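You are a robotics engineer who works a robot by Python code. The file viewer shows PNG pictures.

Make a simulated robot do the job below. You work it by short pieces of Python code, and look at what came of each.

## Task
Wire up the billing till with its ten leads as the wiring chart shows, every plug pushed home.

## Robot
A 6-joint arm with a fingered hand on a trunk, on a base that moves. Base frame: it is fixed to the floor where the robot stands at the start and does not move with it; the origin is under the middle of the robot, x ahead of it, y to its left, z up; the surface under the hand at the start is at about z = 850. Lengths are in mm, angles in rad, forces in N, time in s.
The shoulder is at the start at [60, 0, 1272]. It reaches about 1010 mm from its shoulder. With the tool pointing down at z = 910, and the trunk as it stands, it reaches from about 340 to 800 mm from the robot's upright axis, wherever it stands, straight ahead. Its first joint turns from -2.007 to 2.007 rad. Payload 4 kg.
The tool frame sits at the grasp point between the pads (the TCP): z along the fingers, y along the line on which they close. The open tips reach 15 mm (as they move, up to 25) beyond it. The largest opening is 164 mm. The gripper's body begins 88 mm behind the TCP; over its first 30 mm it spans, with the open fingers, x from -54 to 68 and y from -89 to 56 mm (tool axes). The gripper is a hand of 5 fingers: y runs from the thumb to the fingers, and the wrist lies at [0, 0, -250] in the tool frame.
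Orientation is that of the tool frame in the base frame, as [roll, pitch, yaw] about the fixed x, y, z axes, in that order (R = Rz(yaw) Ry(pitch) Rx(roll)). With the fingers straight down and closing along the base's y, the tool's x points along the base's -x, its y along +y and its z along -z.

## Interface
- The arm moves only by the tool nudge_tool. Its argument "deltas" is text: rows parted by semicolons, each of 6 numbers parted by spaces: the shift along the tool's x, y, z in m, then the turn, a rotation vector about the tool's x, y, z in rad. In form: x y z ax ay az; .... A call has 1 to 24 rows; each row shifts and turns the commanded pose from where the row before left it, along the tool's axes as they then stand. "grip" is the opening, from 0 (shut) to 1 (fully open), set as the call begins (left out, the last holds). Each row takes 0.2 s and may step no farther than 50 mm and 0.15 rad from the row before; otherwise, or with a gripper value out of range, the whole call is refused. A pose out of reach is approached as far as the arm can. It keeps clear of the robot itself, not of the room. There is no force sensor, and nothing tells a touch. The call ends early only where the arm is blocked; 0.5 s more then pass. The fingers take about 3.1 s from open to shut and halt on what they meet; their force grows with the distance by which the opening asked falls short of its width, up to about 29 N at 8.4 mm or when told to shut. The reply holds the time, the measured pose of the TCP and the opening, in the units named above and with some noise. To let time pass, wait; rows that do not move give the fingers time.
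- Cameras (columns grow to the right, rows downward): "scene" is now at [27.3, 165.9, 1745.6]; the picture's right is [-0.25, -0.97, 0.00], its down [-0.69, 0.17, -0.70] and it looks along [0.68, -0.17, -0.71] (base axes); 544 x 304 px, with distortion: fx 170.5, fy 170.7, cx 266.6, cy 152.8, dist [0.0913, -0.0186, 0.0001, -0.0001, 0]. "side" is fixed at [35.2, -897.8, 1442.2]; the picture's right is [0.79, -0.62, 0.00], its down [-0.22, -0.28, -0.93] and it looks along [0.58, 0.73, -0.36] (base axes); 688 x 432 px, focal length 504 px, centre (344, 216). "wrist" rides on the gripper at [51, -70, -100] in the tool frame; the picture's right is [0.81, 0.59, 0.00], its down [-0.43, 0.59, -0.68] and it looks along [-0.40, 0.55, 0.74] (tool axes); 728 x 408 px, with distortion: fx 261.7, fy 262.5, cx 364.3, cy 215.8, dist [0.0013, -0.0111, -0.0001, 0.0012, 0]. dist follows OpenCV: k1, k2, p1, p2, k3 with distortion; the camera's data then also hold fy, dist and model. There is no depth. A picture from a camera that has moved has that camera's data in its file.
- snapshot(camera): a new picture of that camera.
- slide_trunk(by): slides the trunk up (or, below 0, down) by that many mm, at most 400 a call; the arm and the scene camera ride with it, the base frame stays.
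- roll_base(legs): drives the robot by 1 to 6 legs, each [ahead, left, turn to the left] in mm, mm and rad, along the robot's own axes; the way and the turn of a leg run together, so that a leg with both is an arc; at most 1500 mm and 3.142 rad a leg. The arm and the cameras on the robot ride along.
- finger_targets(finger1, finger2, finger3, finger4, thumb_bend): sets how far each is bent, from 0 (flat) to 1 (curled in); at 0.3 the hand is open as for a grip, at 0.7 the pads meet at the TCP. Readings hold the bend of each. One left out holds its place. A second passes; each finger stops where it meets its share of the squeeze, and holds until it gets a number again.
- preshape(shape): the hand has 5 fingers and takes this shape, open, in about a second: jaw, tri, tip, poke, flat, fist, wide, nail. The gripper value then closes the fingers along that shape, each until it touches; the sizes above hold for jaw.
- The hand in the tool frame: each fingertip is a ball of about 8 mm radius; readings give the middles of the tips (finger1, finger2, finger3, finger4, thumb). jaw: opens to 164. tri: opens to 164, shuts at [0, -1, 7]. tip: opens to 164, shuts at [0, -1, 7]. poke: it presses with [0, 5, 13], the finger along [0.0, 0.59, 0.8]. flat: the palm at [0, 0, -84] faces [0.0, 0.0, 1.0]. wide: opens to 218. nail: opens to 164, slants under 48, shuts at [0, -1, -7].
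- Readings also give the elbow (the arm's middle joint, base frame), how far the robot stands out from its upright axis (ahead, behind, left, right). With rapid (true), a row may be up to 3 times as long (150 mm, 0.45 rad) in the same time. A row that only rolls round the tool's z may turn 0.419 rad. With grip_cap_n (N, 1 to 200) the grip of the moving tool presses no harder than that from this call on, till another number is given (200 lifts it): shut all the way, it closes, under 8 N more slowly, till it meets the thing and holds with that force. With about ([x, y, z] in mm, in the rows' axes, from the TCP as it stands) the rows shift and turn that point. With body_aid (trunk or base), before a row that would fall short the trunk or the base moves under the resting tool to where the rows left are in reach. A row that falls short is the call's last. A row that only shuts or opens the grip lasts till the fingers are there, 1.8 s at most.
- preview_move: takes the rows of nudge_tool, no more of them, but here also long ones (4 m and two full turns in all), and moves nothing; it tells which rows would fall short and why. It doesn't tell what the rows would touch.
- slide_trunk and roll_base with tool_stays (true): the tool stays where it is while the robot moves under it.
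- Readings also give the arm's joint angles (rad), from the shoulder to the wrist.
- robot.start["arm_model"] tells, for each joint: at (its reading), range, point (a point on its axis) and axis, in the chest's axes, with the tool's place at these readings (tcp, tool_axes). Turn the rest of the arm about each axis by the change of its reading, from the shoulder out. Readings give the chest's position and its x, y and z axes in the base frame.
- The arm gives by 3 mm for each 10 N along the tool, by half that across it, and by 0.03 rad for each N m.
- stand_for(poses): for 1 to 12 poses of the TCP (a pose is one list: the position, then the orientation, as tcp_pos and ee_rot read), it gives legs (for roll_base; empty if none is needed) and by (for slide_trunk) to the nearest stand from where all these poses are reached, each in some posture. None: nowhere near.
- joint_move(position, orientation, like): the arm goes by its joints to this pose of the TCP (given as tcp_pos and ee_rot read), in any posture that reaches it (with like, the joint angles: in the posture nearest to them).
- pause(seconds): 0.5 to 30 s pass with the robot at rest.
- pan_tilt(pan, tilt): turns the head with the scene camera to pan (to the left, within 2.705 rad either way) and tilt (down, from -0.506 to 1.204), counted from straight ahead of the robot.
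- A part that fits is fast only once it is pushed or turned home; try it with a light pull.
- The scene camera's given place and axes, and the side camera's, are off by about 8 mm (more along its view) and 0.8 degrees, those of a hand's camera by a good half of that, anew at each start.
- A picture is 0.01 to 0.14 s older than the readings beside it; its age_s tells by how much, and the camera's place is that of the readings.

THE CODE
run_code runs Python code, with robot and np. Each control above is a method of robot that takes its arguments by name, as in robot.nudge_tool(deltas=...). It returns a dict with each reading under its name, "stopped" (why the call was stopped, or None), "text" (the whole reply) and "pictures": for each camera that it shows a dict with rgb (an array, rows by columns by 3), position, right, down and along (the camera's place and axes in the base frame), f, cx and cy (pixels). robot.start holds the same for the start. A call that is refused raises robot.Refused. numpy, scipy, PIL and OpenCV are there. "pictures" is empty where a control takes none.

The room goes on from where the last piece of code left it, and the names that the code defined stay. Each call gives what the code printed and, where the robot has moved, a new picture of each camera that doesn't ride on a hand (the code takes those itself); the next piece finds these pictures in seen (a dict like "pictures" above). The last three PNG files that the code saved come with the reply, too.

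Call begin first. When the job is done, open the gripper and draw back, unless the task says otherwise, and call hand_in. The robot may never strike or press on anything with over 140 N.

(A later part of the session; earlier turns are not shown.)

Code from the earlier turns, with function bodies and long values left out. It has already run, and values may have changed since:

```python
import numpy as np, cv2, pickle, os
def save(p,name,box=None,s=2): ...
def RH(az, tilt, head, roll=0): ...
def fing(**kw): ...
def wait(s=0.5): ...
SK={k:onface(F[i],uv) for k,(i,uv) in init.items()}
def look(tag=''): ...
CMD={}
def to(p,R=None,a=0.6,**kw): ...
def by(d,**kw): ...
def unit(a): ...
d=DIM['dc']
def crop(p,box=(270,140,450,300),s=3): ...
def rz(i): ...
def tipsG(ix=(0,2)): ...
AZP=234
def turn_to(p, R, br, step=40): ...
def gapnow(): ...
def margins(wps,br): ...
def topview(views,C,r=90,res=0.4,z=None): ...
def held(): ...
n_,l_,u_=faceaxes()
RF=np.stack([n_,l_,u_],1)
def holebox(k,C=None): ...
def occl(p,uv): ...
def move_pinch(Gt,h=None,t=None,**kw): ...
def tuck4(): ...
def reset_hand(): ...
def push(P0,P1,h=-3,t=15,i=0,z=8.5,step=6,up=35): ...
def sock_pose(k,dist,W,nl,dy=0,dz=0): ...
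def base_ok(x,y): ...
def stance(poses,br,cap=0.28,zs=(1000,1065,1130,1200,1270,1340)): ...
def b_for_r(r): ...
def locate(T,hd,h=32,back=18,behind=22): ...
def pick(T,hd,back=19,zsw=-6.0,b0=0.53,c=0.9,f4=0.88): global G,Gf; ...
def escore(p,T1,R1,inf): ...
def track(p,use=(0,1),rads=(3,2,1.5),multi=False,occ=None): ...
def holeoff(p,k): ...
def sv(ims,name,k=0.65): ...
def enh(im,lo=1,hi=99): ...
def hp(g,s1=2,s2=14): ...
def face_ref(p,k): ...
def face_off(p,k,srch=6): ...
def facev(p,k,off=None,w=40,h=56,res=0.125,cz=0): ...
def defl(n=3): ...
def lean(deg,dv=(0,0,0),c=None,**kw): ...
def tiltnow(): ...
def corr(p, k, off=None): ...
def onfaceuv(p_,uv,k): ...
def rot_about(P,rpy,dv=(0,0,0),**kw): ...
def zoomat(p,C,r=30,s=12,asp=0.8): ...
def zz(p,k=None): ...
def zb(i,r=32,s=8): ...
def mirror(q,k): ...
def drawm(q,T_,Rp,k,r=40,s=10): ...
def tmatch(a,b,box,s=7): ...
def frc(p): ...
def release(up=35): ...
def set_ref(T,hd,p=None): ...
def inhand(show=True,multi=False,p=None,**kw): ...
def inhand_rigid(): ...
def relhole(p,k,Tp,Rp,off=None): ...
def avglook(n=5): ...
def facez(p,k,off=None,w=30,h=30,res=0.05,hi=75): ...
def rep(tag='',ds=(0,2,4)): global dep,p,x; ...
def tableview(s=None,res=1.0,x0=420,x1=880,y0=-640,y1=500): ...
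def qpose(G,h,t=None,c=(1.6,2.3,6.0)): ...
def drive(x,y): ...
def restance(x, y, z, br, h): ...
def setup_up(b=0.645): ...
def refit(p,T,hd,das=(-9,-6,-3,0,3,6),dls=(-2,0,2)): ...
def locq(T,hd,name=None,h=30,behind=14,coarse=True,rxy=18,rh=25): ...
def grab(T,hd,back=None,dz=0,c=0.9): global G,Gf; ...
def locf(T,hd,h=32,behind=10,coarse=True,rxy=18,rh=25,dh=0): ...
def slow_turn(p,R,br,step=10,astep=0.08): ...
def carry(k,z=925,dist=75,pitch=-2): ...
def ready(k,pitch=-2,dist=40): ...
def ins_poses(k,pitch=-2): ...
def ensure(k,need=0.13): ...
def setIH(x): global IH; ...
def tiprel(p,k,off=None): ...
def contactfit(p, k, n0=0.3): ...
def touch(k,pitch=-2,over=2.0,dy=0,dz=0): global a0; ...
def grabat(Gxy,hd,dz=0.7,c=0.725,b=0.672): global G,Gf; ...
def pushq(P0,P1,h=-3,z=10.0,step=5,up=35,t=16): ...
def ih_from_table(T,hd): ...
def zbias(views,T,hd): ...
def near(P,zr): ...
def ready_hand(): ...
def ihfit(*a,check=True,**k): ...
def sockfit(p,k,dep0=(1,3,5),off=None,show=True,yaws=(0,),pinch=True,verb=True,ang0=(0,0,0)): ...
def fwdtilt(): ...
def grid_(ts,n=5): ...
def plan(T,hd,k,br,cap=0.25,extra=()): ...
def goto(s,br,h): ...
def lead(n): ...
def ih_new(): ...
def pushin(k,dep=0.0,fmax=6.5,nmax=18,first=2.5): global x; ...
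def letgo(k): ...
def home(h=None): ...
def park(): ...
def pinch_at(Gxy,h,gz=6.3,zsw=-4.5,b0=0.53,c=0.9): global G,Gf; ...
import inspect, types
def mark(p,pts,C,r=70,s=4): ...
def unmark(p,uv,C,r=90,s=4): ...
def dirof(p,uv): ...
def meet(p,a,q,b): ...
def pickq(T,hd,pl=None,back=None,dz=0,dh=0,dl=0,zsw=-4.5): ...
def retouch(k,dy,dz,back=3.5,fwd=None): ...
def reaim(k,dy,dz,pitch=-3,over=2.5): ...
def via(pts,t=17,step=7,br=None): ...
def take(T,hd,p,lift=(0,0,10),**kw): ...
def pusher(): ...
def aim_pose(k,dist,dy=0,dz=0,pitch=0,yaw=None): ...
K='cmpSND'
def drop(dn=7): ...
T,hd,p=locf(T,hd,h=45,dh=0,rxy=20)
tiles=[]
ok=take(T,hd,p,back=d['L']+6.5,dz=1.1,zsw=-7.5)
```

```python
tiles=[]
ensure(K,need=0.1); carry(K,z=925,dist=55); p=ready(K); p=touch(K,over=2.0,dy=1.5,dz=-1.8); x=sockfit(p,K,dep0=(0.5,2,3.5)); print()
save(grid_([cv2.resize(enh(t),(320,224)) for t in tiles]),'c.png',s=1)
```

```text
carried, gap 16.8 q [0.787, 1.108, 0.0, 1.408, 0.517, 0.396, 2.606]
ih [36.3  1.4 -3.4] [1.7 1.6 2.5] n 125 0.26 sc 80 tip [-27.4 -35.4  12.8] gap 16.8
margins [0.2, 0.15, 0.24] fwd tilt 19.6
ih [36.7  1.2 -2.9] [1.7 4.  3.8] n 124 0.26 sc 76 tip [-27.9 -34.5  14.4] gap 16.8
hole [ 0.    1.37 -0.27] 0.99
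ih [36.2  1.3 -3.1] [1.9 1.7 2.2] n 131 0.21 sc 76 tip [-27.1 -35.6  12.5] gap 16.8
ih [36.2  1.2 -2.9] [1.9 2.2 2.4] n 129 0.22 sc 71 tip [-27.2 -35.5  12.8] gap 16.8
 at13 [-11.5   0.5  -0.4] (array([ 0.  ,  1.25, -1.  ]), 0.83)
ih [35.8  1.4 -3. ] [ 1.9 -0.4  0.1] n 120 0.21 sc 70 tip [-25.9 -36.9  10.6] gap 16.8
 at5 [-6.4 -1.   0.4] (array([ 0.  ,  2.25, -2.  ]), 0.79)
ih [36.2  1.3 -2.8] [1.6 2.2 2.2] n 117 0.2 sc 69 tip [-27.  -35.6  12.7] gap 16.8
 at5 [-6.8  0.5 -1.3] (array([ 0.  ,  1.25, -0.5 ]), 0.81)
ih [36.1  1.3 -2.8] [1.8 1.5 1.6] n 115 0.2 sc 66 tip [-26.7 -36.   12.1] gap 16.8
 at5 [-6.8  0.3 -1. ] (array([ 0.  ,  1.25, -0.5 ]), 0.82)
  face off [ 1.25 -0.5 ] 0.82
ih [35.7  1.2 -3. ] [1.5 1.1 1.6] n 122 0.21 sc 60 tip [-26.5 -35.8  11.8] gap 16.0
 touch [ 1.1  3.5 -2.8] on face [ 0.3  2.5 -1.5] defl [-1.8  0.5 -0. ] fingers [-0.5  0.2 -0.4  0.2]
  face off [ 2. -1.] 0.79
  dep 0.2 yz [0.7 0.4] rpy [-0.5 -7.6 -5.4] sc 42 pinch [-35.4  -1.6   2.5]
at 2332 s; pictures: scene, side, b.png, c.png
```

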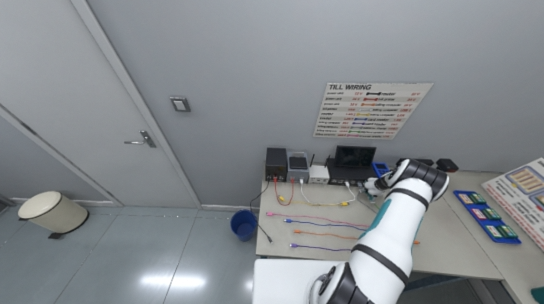

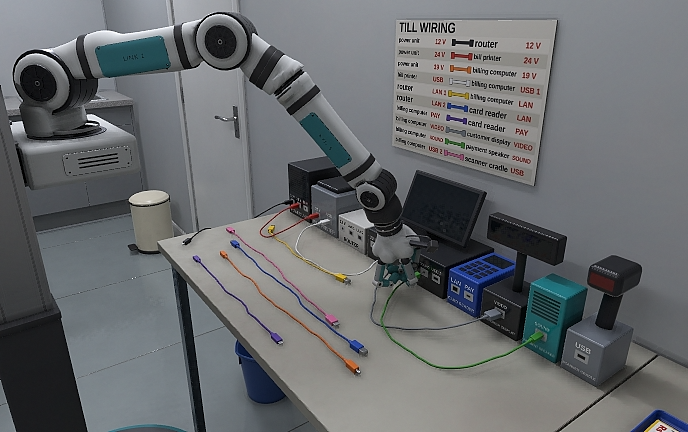

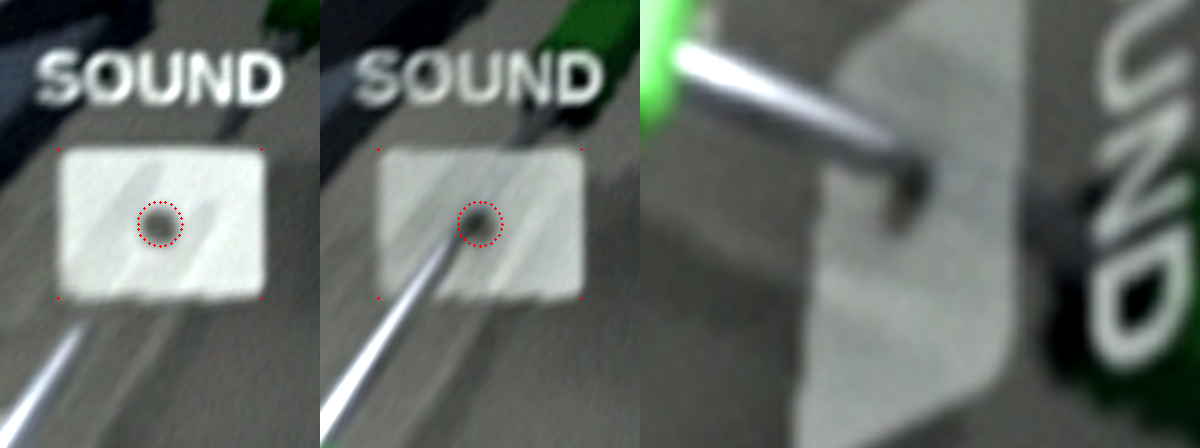

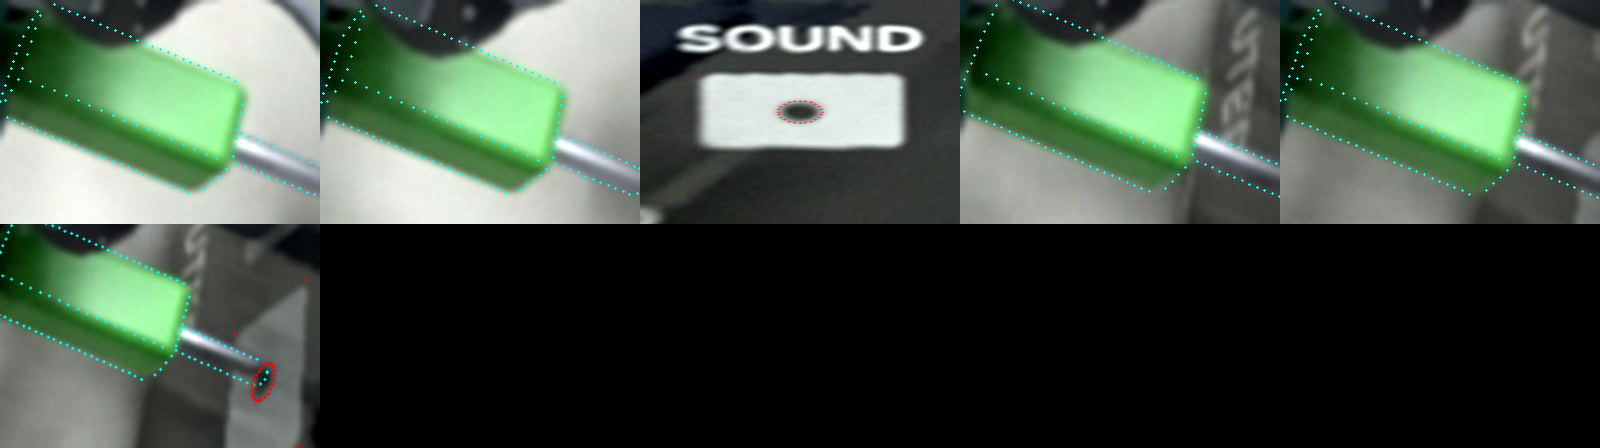

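```python
tiles=[]
p=retouch(K,-2.0,-0.2,back=4.5,fwd=4.5); x=sockfit(p,K,dep0=(0.5,2,3.5)); print(); save(tiles[-1],'c.png',s=2)
```

```text
ih [36.   1.2 -3.1] [2.2 1.9 1.9] n 125 0.22 sc 67 tip [-26.6 -35.6  12.7] gap 17.6
 off [-1.5  1.4 -3.1]
  face off [ 2.5  -1.75] 0.8
ih [36.   1.2 -3. ] [2.4 1.8 1.8] n 126 0.21 sc 69 tip [-26.6 -35.7  12.4] gap 17.6
 touch [ 2.3  0.7 -3.2] on face [ 0.3 -1.6  0.1] defl [-0.9 -0.8  0.1] fingers [-0.7  0.3 -0.3  0.3]
  face off [ 1.75 -1.25] 0.79
  dep 1.7 yz [-0.4 -0.4] rpy [ 1.2 -7.7 -2.7] sc 49 pinch [-35.3  -1.6   4.1]
at 2334 s; pictures: scene, side, b.png, c.png
```

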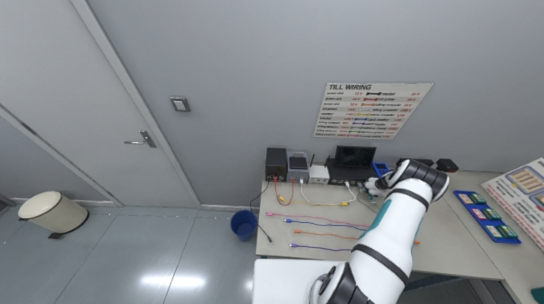

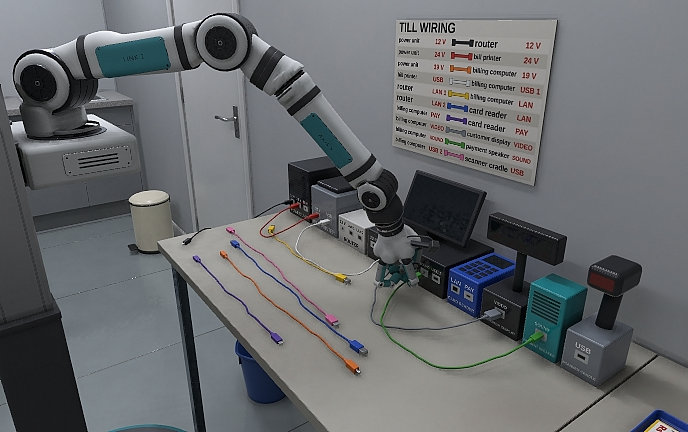

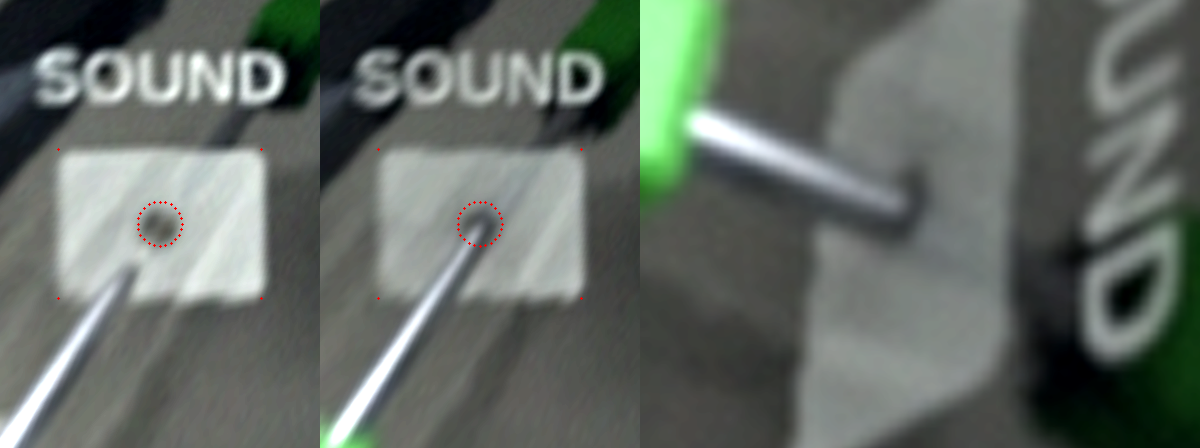

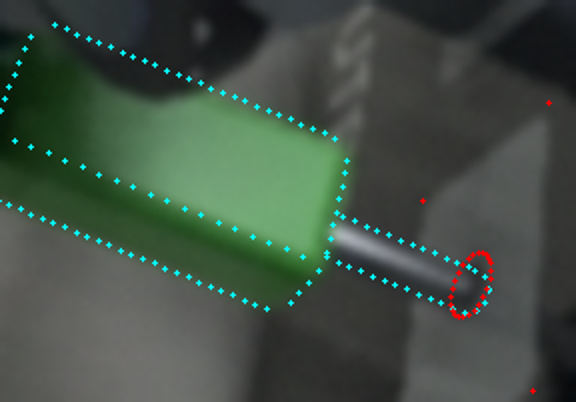

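```python
tiles=[]
ok=pushin(K,dep=1.7,first=1.5,nmax=20); print(ok,fwdtilt(),defl()); save(grid_([cv2.resize(enh(t),None,fx=1.2,fy=1.2) for t in tiles[-8:]],4),'c.png',s=1)
if ok: p=letgo(K)
```

```text
d2.8 f1.5 r0 p-8 y-2 s51 g18 | d4.1 f1.7 r3 p-5 y-2 s52 g17 | d5.3 f1.3 r5 p-5 y-1 s48 g18 | d7.9 f1.5 r6 p-4 y0 s45 g18 | d8.3 f2.4 r7 p-1 y0 s39 g18 | d9.3 f2.1 r7 p-2 y0 s39 g18 | d9.3 f4.0 r6 p-2 y0 s37 g18 | d10.1 f4.1 r9 p0 y1 s33 g19 | d10.8 f4.6 r8 p-2 y0 s31 g18 | d12.7 f4.9 r11 p0 y0 s30 g19 | d14.3 f5.0 r13 p1 y0 s24 g19 | d14.5 f6.1 r11 p-1 y0 s25 g18 | d14.4 f6.6 r11 p-1 y0 s25 g18
True 23.996281622728198 (array([-6.6,  1. , -2. ]), array([ 0.12,  0.32, -0.22]))
  dep 14.4 yz [0.1 0.1] rpy [25.6  0.3 -0.4] sc 53 pinch 
gap to face ('green', 0.1)
at 2352 s; pictures: scene, side, c.png, z.png
```

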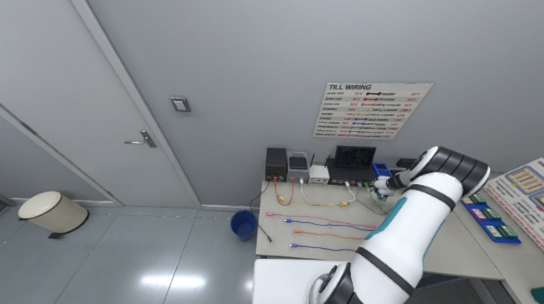

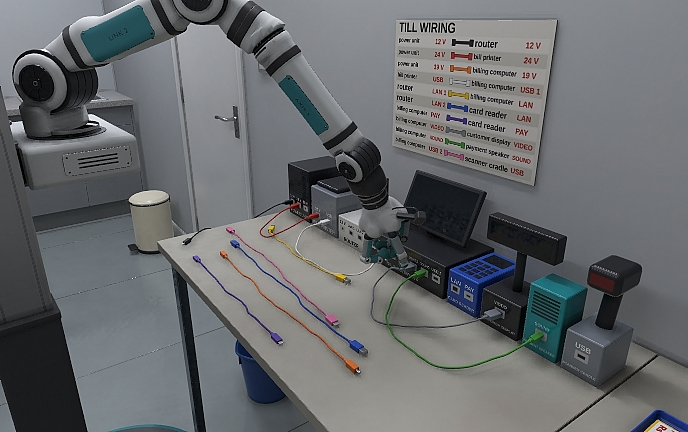

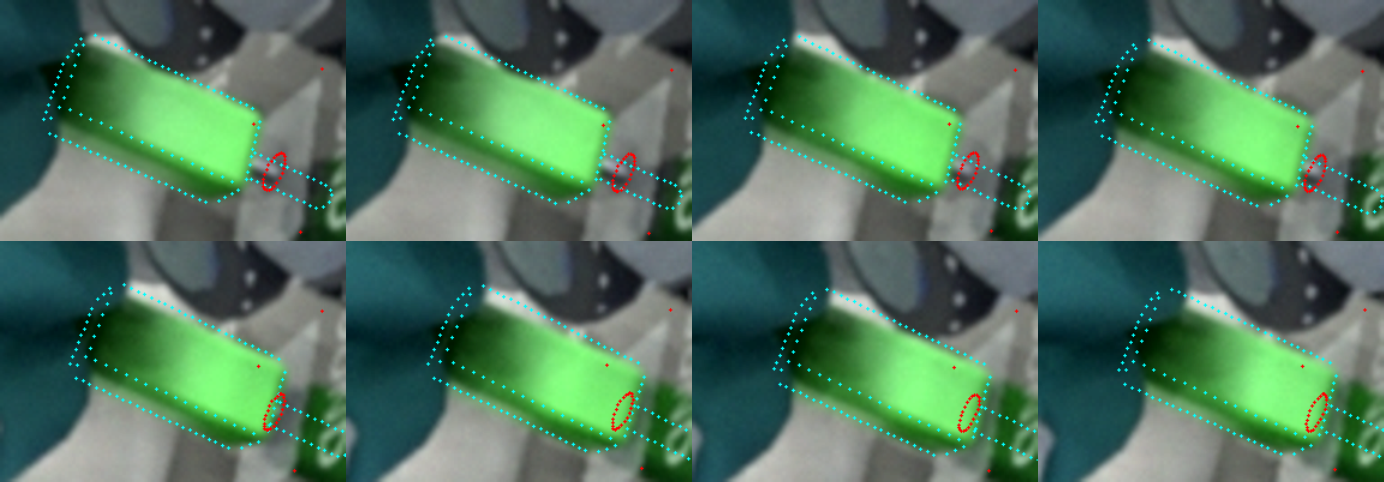

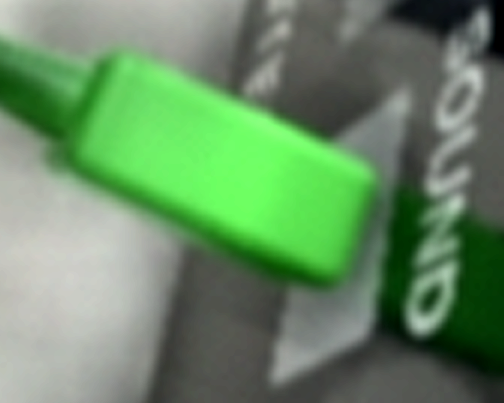

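```python
tiles=[]; lead('yellow'); K='cmpLAN'
to(np.array([700,-100,980.]),CMD['R'],step=20,a=0.7); turn_to(np.array([690,-80,945.]),RH(AZP,10,8),2); pusher()
pushq((692,-86),[(727,-84),(725,-40),(676,-36)],h=8,z=9.2,t=10); by([-20,0,30],step=15,a=0.5); ready_hand()
T=np.array([660,-50,857.]); hd=-90
s1=plan(T,hd,K,1); goto(s1,1,-60)
tiles=[]; T,hd,p=locf(T,hd,h=45,dh=0,rxy=24,rh=35)
save(np.hstack([cv2.resize(tiles[0],(572,400)),topview([p],T-30*unit(hd),r=70,res=0.35)]),'c.png',s=1)
```

```text
pusher (7.7, 0.1, 5.9) (6.7, -0.4, 6.0) (-14.5, -0.6, -21.3)
f4 (-13.9, -0.0, -19.0) [0.76, 0.76, 0.75, 0.86, 1.0]
stance (0.27, 0, 75, 1200)
chest [ 162.3  253.8 1200.3] []
base [-4.5, 80.0, -0.004]
[523.1, 79.6, 1058.3] [-0.124, 0.199, 0.0, 2.091, -0.326, 0.78, -1.114]
sil 0.87 [650.9 -45.4 857.4] -97
fit [651.2 -45.1 857.3] -97.9 132 0.31
at 2404 s; pictures: scene, side, c.png
```

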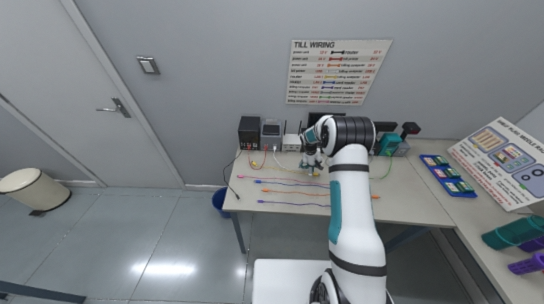

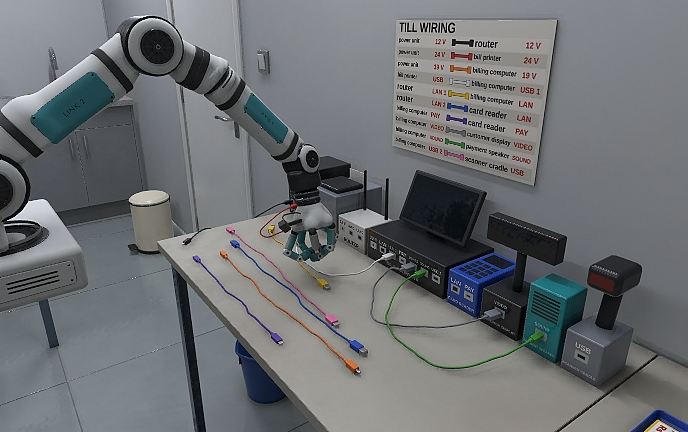

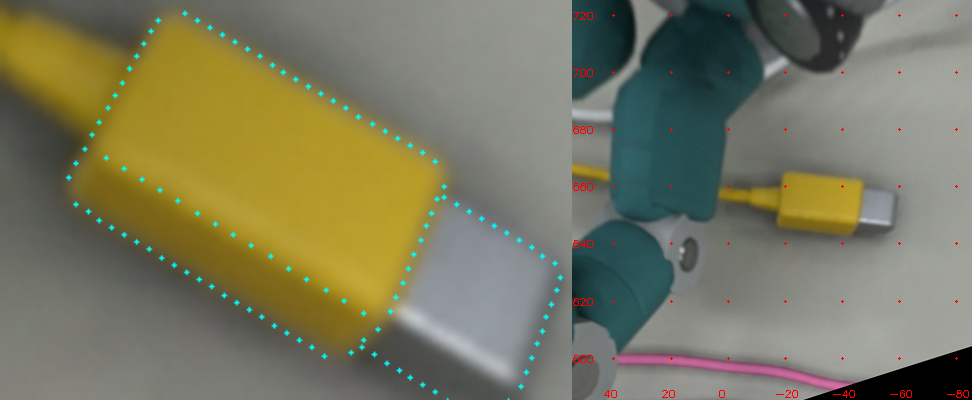

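```python
by([0,0,25],step=10,a=0.5); turn_to(np.array([675,5,935.]),RH(AZP,10,-20),1); pusher()
pushq((675,-2),[(722,8)],h=-15,z=8.8,t=10); ready_hand()
tiles=[]; T,hd,p=locf(T,hd,h=45,dh=0)
tv=topview([p],T-30*unit(hd),r=70,res=0.35); t0=cv2.resize(tiles[0],(572,400))
save(np.hstack([t0,tv]),'a.png',s=1); save(tableview(res=0.75),'b.png',s=1)
```

```text
pusher (6.6, 0.5, 6.5) (8.2, 0.9, 6.8) (-15.8, -0.4, -20.7)
f4 (-14.4, 0.5, -19.3) [0.75, 0.76, 0.75, 0.86, 1.0]
sil 0.93 [649.5 -46.5 857.4] -98.9249669116326
fit [649.5 -46.8 857.3] -98.9 139 0.32
at 2435 s; pictures: scene, side, a.png, b.png
```

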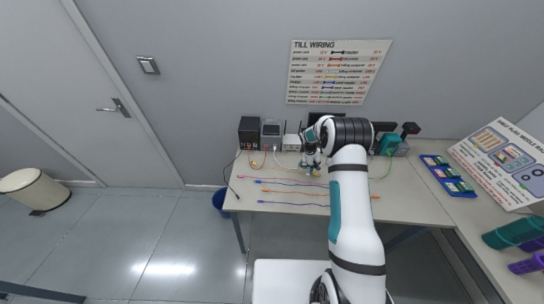

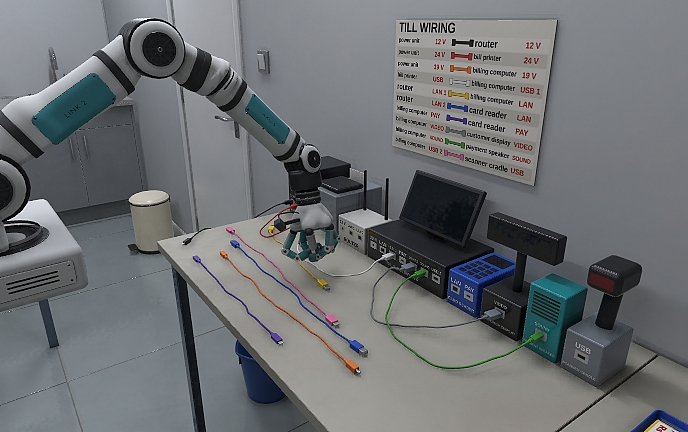

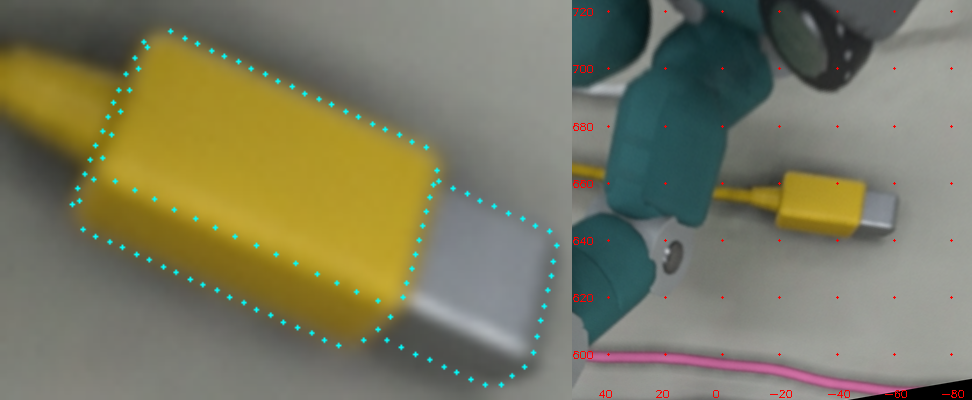

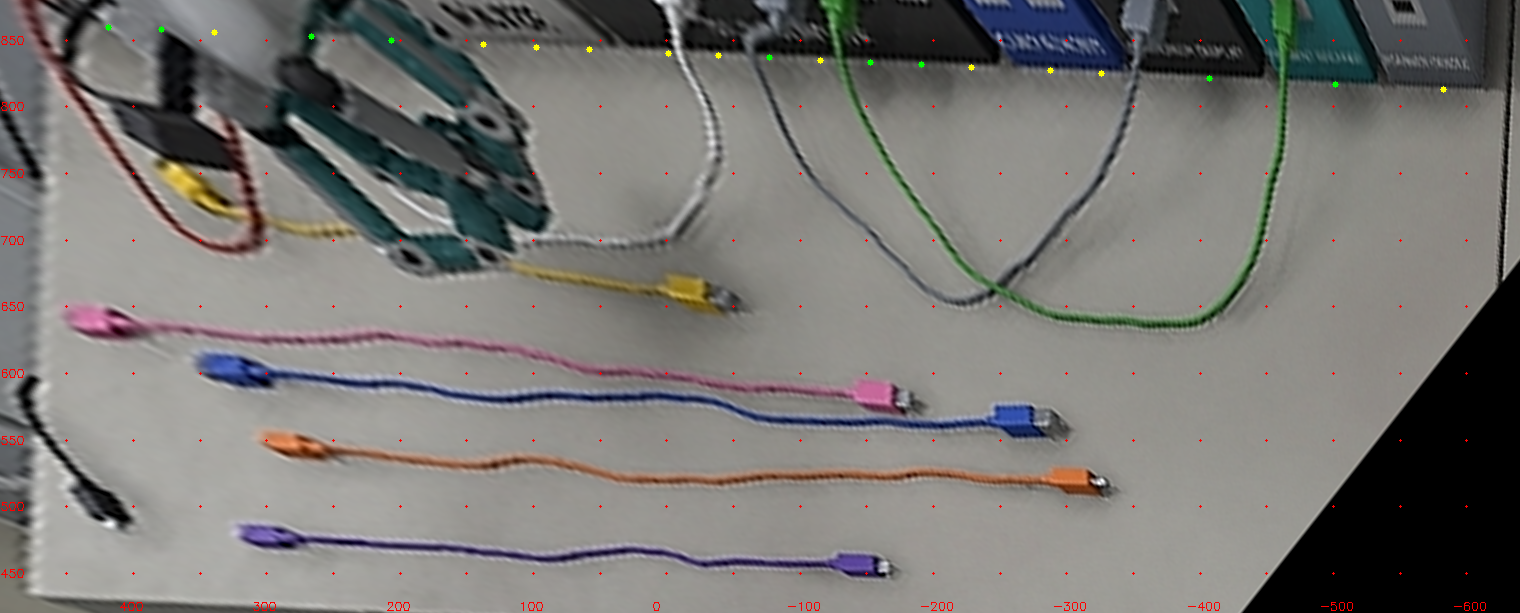

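```python
tiles=[]
ok=take(T,hd,p,back=d['L']+6.5,dz=1.0,zsw=-7.5,dh=-6); print(ok)
if ok:
    via([(645,-10,900,-103),(575,20,975,-110),(555,-55,990,-108)],step=7,br=1); ihfit()
    via([(660,-55,960,-50),(730,-42,935,-10)],step=8,br=1); ihfit(); print(margins(ins_poses(K),1))
save(grid_(tiles),'c.png',s=2)
```

```text
ez -0.2 start [[-6.1, -23.7, 1.0], [-5.4, 27.2, -0.7]] shut [[0.4, -9.8, -0.4], [-0.5, 7.8, 3.6]] r,z (11.3, -3.9) (6.5, -8.0) gap 18.0 ez 0.3
BAD GRASP
False
at 2441 s; pictures: scene, side, c.png
```

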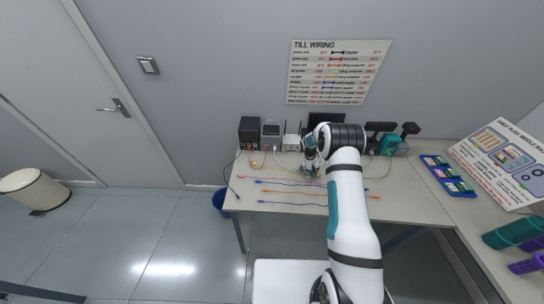

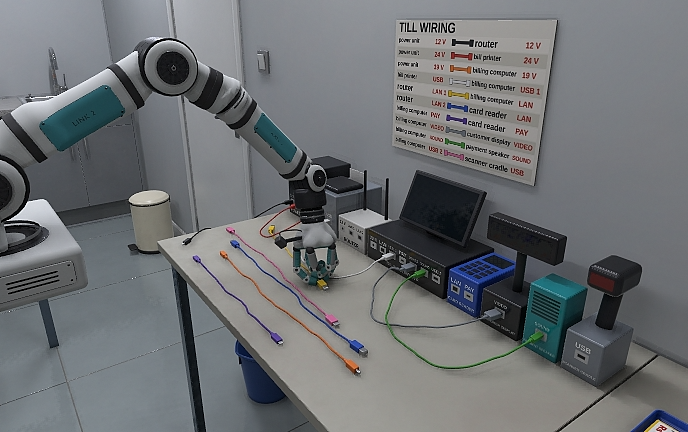

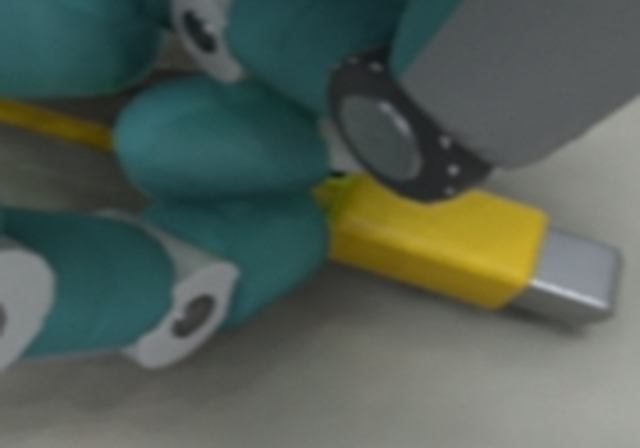

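```python
tiles=[]
by([0,0,10],step=3,a=0); ih_new(); print(rz(0),rz(2)); p=look(); tiles.append(cv2.resize(crop(p),(252,224)))
save(np.hstack(tiles),'c.png',s=2)
```

```text
ih [35.7  0.6 -2.9] [11.   5.   3.1] n 150 0.22 sc 91 tip [-25.4 -33.1  13.6] gap 18.0
(11.3, -1.8, -3.9) (6.5, 0.4, -8.0)
at 2443 s; pictures: scene, side, c.png
```

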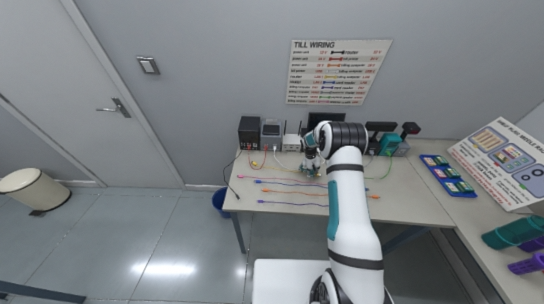

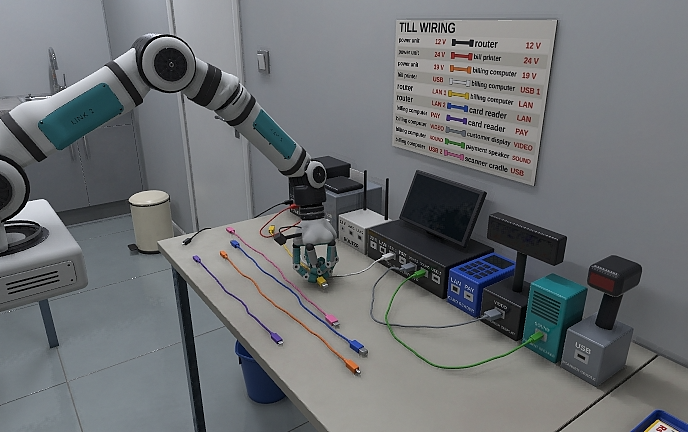

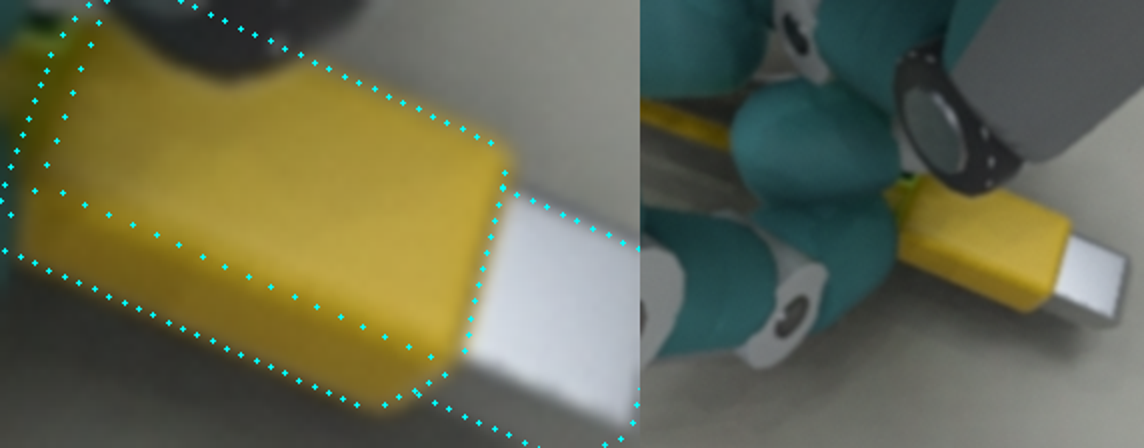

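```python
tiles=[]
via([(645,-10,900,-103),(575,20,975,-110),(555,-55,990,-108)],step=7,br=1); ihfit()
via([(660,-55,960,-50),(730,-42,935,-10)],step=8,br=1); ihfit(); print(margins(ins_poses(K),1))
save(grid_(tiles),'c.png',s=2)
```

```text
via ok, gap 18.0
ih [36.   1.2 -3.5] [10.6  4.8  3. ] n 149 0.22 sc 93 tip [-26.  -32.8  14. ] gap 18.0
via ok, gap 18.0
ih [35.7  1.4 -3.6] [8.9 3.3 1.5] n 144 0.23 sc 92 tip [-25.3 -33.7  13. ] gap 18.0
[0.18, 0.22, 0.36, 0.3]
at 2455 s; pictures: scene, side, c.png
```

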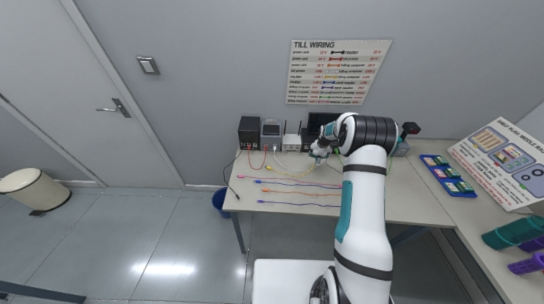

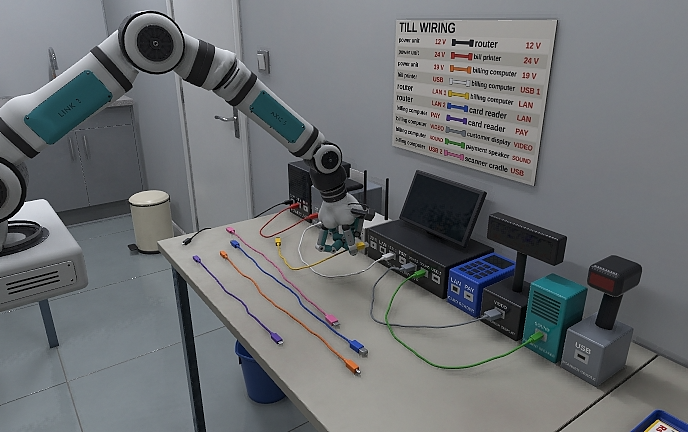

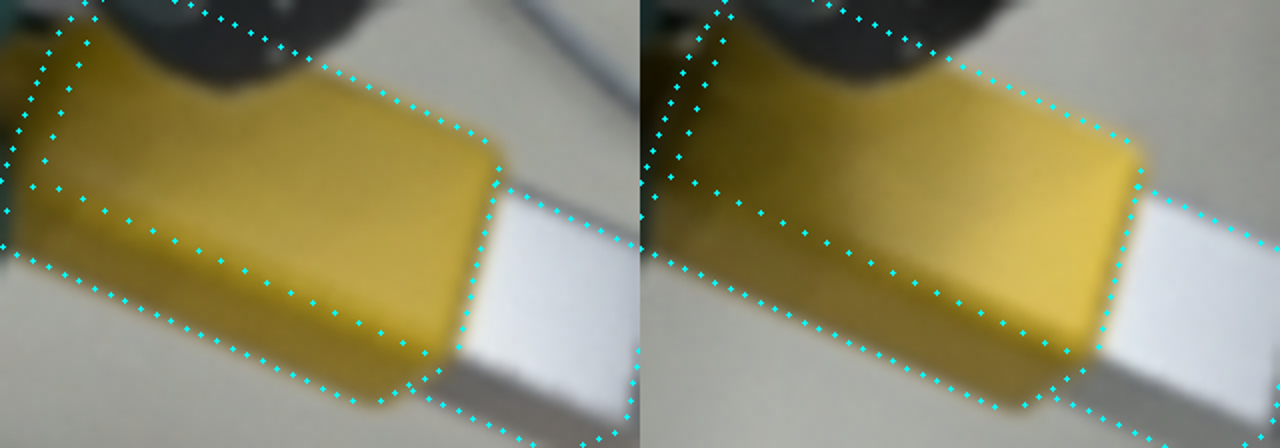

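```python
tiles=[]
ensure(K,need=0.1); carry(K,z=925,dist=55); p=ready(K); p=touch(K,over=2.0,dy=0.5,dz=-0.6); x=sockfit(p,K,dep0=(0.5,2,3.5)); print()
save(grid_([cv2.resize(enh(t),(320,224)) for t in tiles]),'c.png',s=1)
```

```text
carried, gap 18.0 q [0.119, 0.826, 0.0, 1.539, -0.316, 0.414, -2.318]
ih [35.9  1.7 -3.7] [6.4 3.9 1.3] n 147 0.22 sc 98 tip [-25.2 -33.6  13.6] gap 18.0
margins [0.2, 0.37, 0.29] fwd tilt 21.9
ih [35.9  1.9 -3.7] [5.6 4.  1. ] n 147 0.23 sc 96 tip [-25.1 -33.7  13.7] gap 18.0
hole [ 0.    0.59 -2.16] 0.98
ih [35.9  1.9 -3.6] [4.9 4.  1.1] n 155 0.23 sc 95 tip [-25.1 -33.7  13.7] gap 18.0
ih [35.8  1.6 -3.5] [5.1 3.9 1.4] n 146 0.24 sc 90 tip [-25.2 -33.7  13.5] gap 18.0
 at13 [-11.6  -0.4  -1. ] (array([ 0.  ,  0.25, -1.25]), 0.89)
ih [35.7  1.4 -3.3] [6.6 4.2 1.5] n 148 0.24 sc 90 tip [-25.1 -33.7  13.4] gap 18.0
 at5 [-5.3  0.6 -2.1] (array([ 0.  ,  1.75, -1.25]), 0.89)
ih [35.9  1.6 -3.5] [4.8 4.1 1.6] n 146 0.23 sc 90 tip [-25.3 -33.6  13.7] gap 18.0
 at5 [-5.5 -0.1 -0.1] (array([ 0.  ,  0.25, -1.  ]), 0.88)
  face off [ 0.25 -1.  ] 0.88
ih [34.6  1.4 -3.1] [3.6 2.4 1.1] n 141 0.25 sc 86 tip [-24.4 -33.6  11.6] gap 17.7
 touch [-0.1  0.   0.3] on face [ 0.3  0.5 -0.4] defl [-1.7 -0.2 -1.2] fingers [-0.8 -0.8 -0.9 -1.1]
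  face off [ 1.75 -3.  ] 0.89
  dep 0.4 yz [0.2 0.2] rpy [-1.8 -5.2 -0.5] sc 69 pinch [-35.9  -2.    4.3]
at 2463 s; pictures: scene, side, b.png, c.png
```

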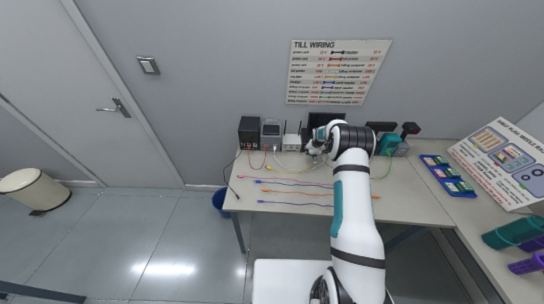

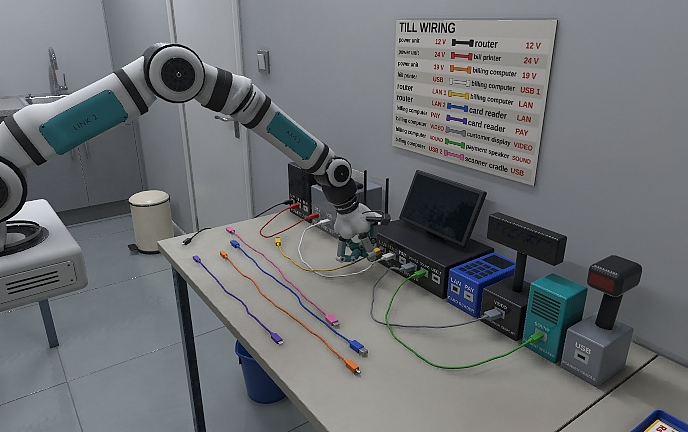

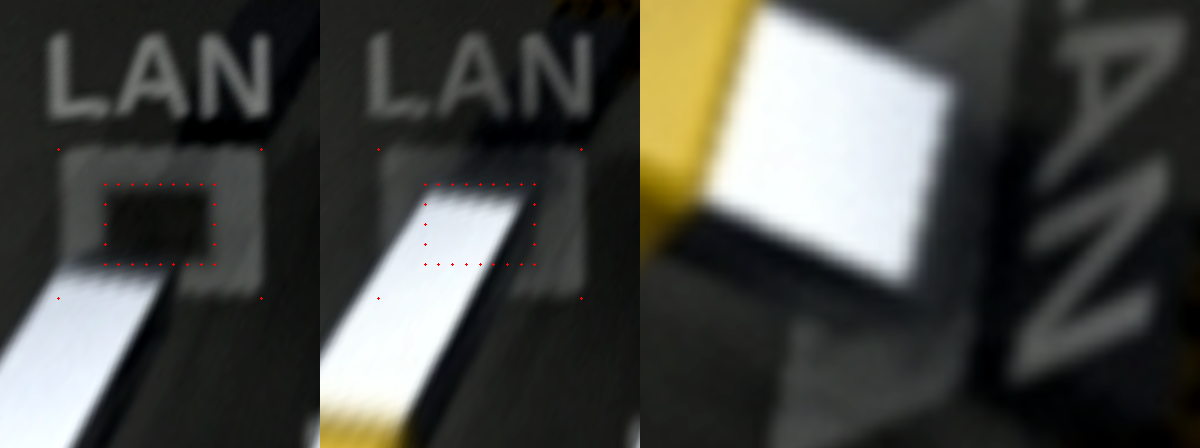

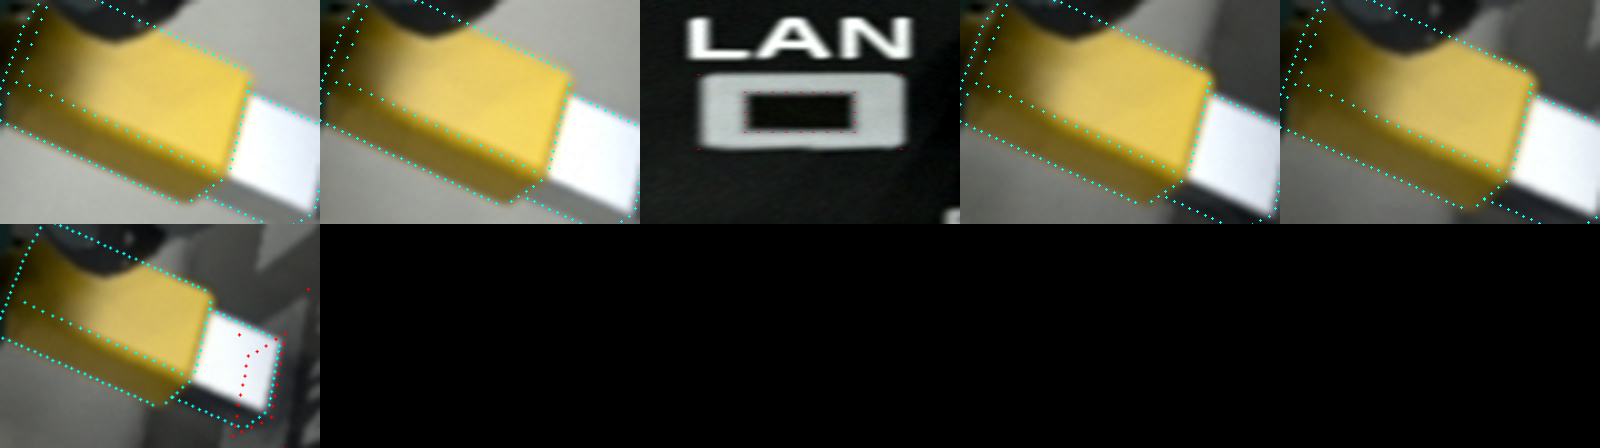

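```python
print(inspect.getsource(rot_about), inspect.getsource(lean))
tiles=[]
by(-2.5*n_,step=1.5,a=0); rot_about(SK[K],(-4,0,0)); p=retouch(K,0.2,-0.8,back=1.0,fwd=4.5); x=sockfit(p,K,dep0=(0.5,2,3.5)); print(); save(tiles[-1],'c.png',s=2)
```

```text
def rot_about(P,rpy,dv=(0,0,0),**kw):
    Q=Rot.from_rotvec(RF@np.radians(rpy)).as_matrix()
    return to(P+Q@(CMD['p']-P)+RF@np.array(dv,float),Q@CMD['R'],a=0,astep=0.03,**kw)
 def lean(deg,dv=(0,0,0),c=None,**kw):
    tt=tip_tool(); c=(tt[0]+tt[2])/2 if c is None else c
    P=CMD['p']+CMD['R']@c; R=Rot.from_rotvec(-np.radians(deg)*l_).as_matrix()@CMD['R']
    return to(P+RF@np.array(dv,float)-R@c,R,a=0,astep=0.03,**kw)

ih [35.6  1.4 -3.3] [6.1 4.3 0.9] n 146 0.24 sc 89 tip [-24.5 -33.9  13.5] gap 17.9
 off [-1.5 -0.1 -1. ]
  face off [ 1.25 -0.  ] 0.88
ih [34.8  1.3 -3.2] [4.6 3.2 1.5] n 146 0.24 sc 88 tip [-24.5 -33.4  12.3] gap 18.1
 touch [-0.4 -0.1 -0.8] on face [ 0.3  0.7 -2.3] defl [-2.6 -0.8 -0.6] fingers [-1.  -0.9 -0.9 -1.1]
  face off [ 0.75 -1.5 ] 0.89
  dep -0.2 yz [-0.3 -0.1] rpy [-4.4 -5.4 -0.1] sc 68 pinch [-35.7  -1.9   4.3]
at 2466 s; pictures: scene, side, b.png, c.png
```

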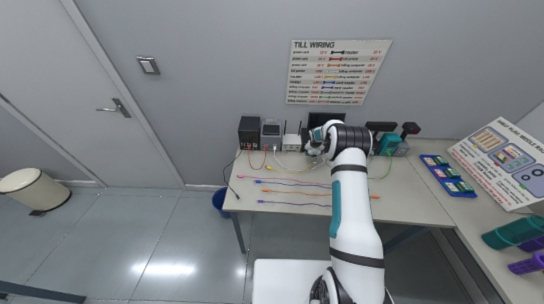

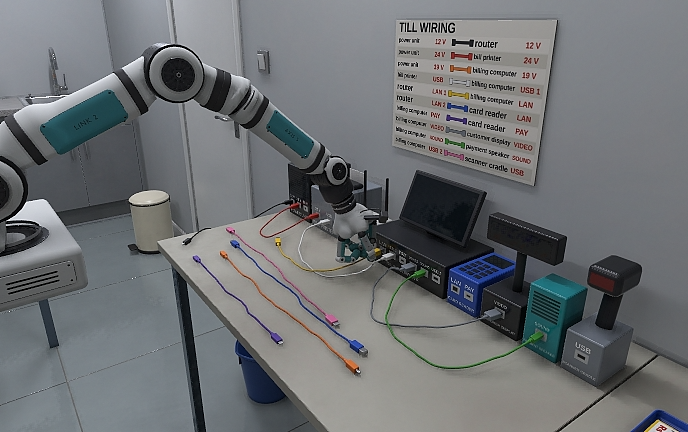

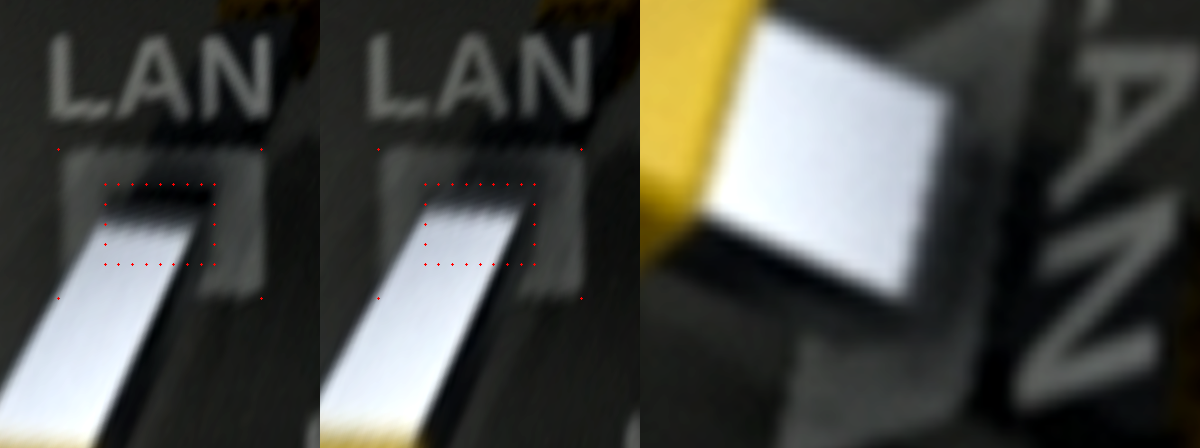

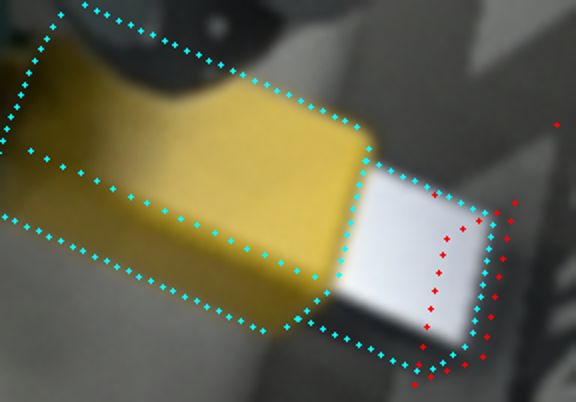

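```python
tiles=[]
p=retouch(K,0.9,1.1,back=5,fwd=5); x=sockfit(p,K,dep0=(0.5,2,3.5)); print(); save(tiles[-1],'c.png',s=2)
```

```text
ih [35.6  1.6 -3.4] [4.9 3.9 0.5] n 146 0.24 sc 89 tip [-24.4 -34.1  13.3] gap 17.8
 off [-3.5 -0.5 -0.1]
  face off [ 1.75 -1.75] 0.88
ih [35.   1.3 -3.3] [5.  4.3 0.9] n 141 0.23 sc 87 tip [-24.  -33.5  13.2] gap 18.4
 touch [-0.2  0.6 -0.8] on face [ 0.3  1.1 -1.7] defl [-2.5 -0.5 -0.7] fingers [-1.  -0.9 -0.8 -1.1]
  face off [ 0.75 -1.5 ] 0.89
  dep 0.1 yz [0.1 0.1] rpy [-2.7 -4.  -1.1] sc 69 pinch [-35.7  -1.9   3.6]
at 2469 s; pictures: scene, side, b.png, c.png
```

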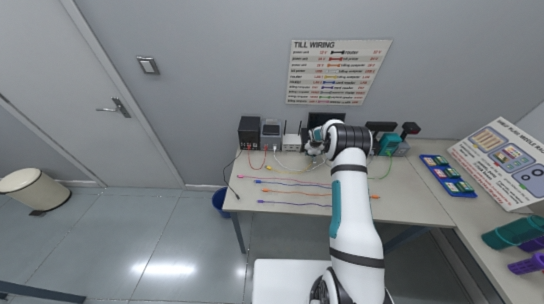

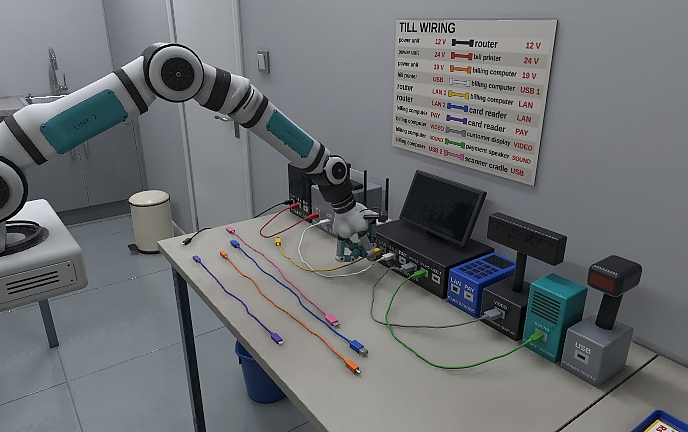

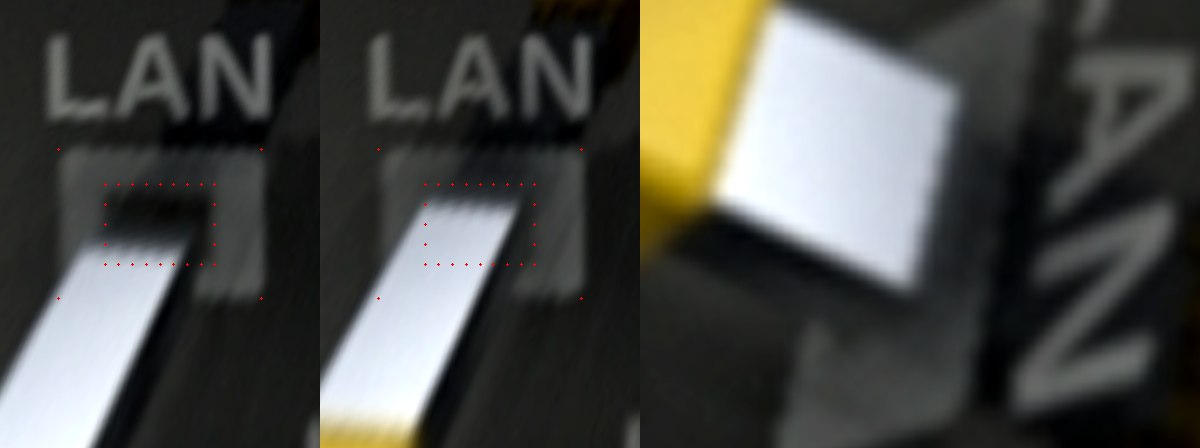

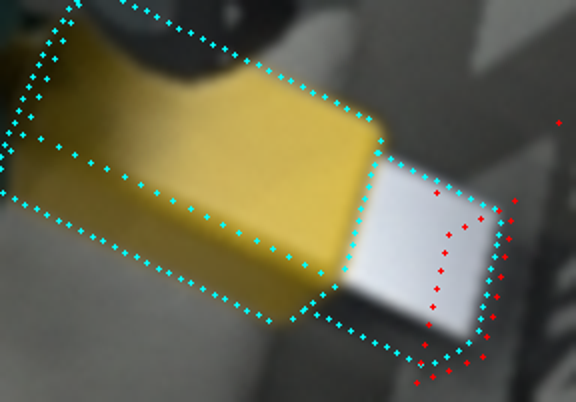

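```python
p=avglook(6)
def gam(im,hi=60):
    im=im.astype(float); h=np.percentile(im,hi); l=np.percentile(im,1); return (np.clip((im-l)/(h-l),0,1)**0.8*255).astype(np.uint8)
a=facez(p,K,hi=60); b=gam(zoomat(p,SK[K],26,14))
print(a.shape,b.shape)
H=600; save(np.hstack([cv2.resize(a,(int(a.shape[1]*H/a.shape[0]),H)),cv2.resize(b,(int(b.shape[1]*H/b.shape[0]),H))]),'b.png',s=1)
print((p['position']-SK[K])@RF)
```

```text
(600, 600, 3) (582, 728, 3)
[-57.214 -56.824 109.608]
at 2469 s; pictures: b.png
```

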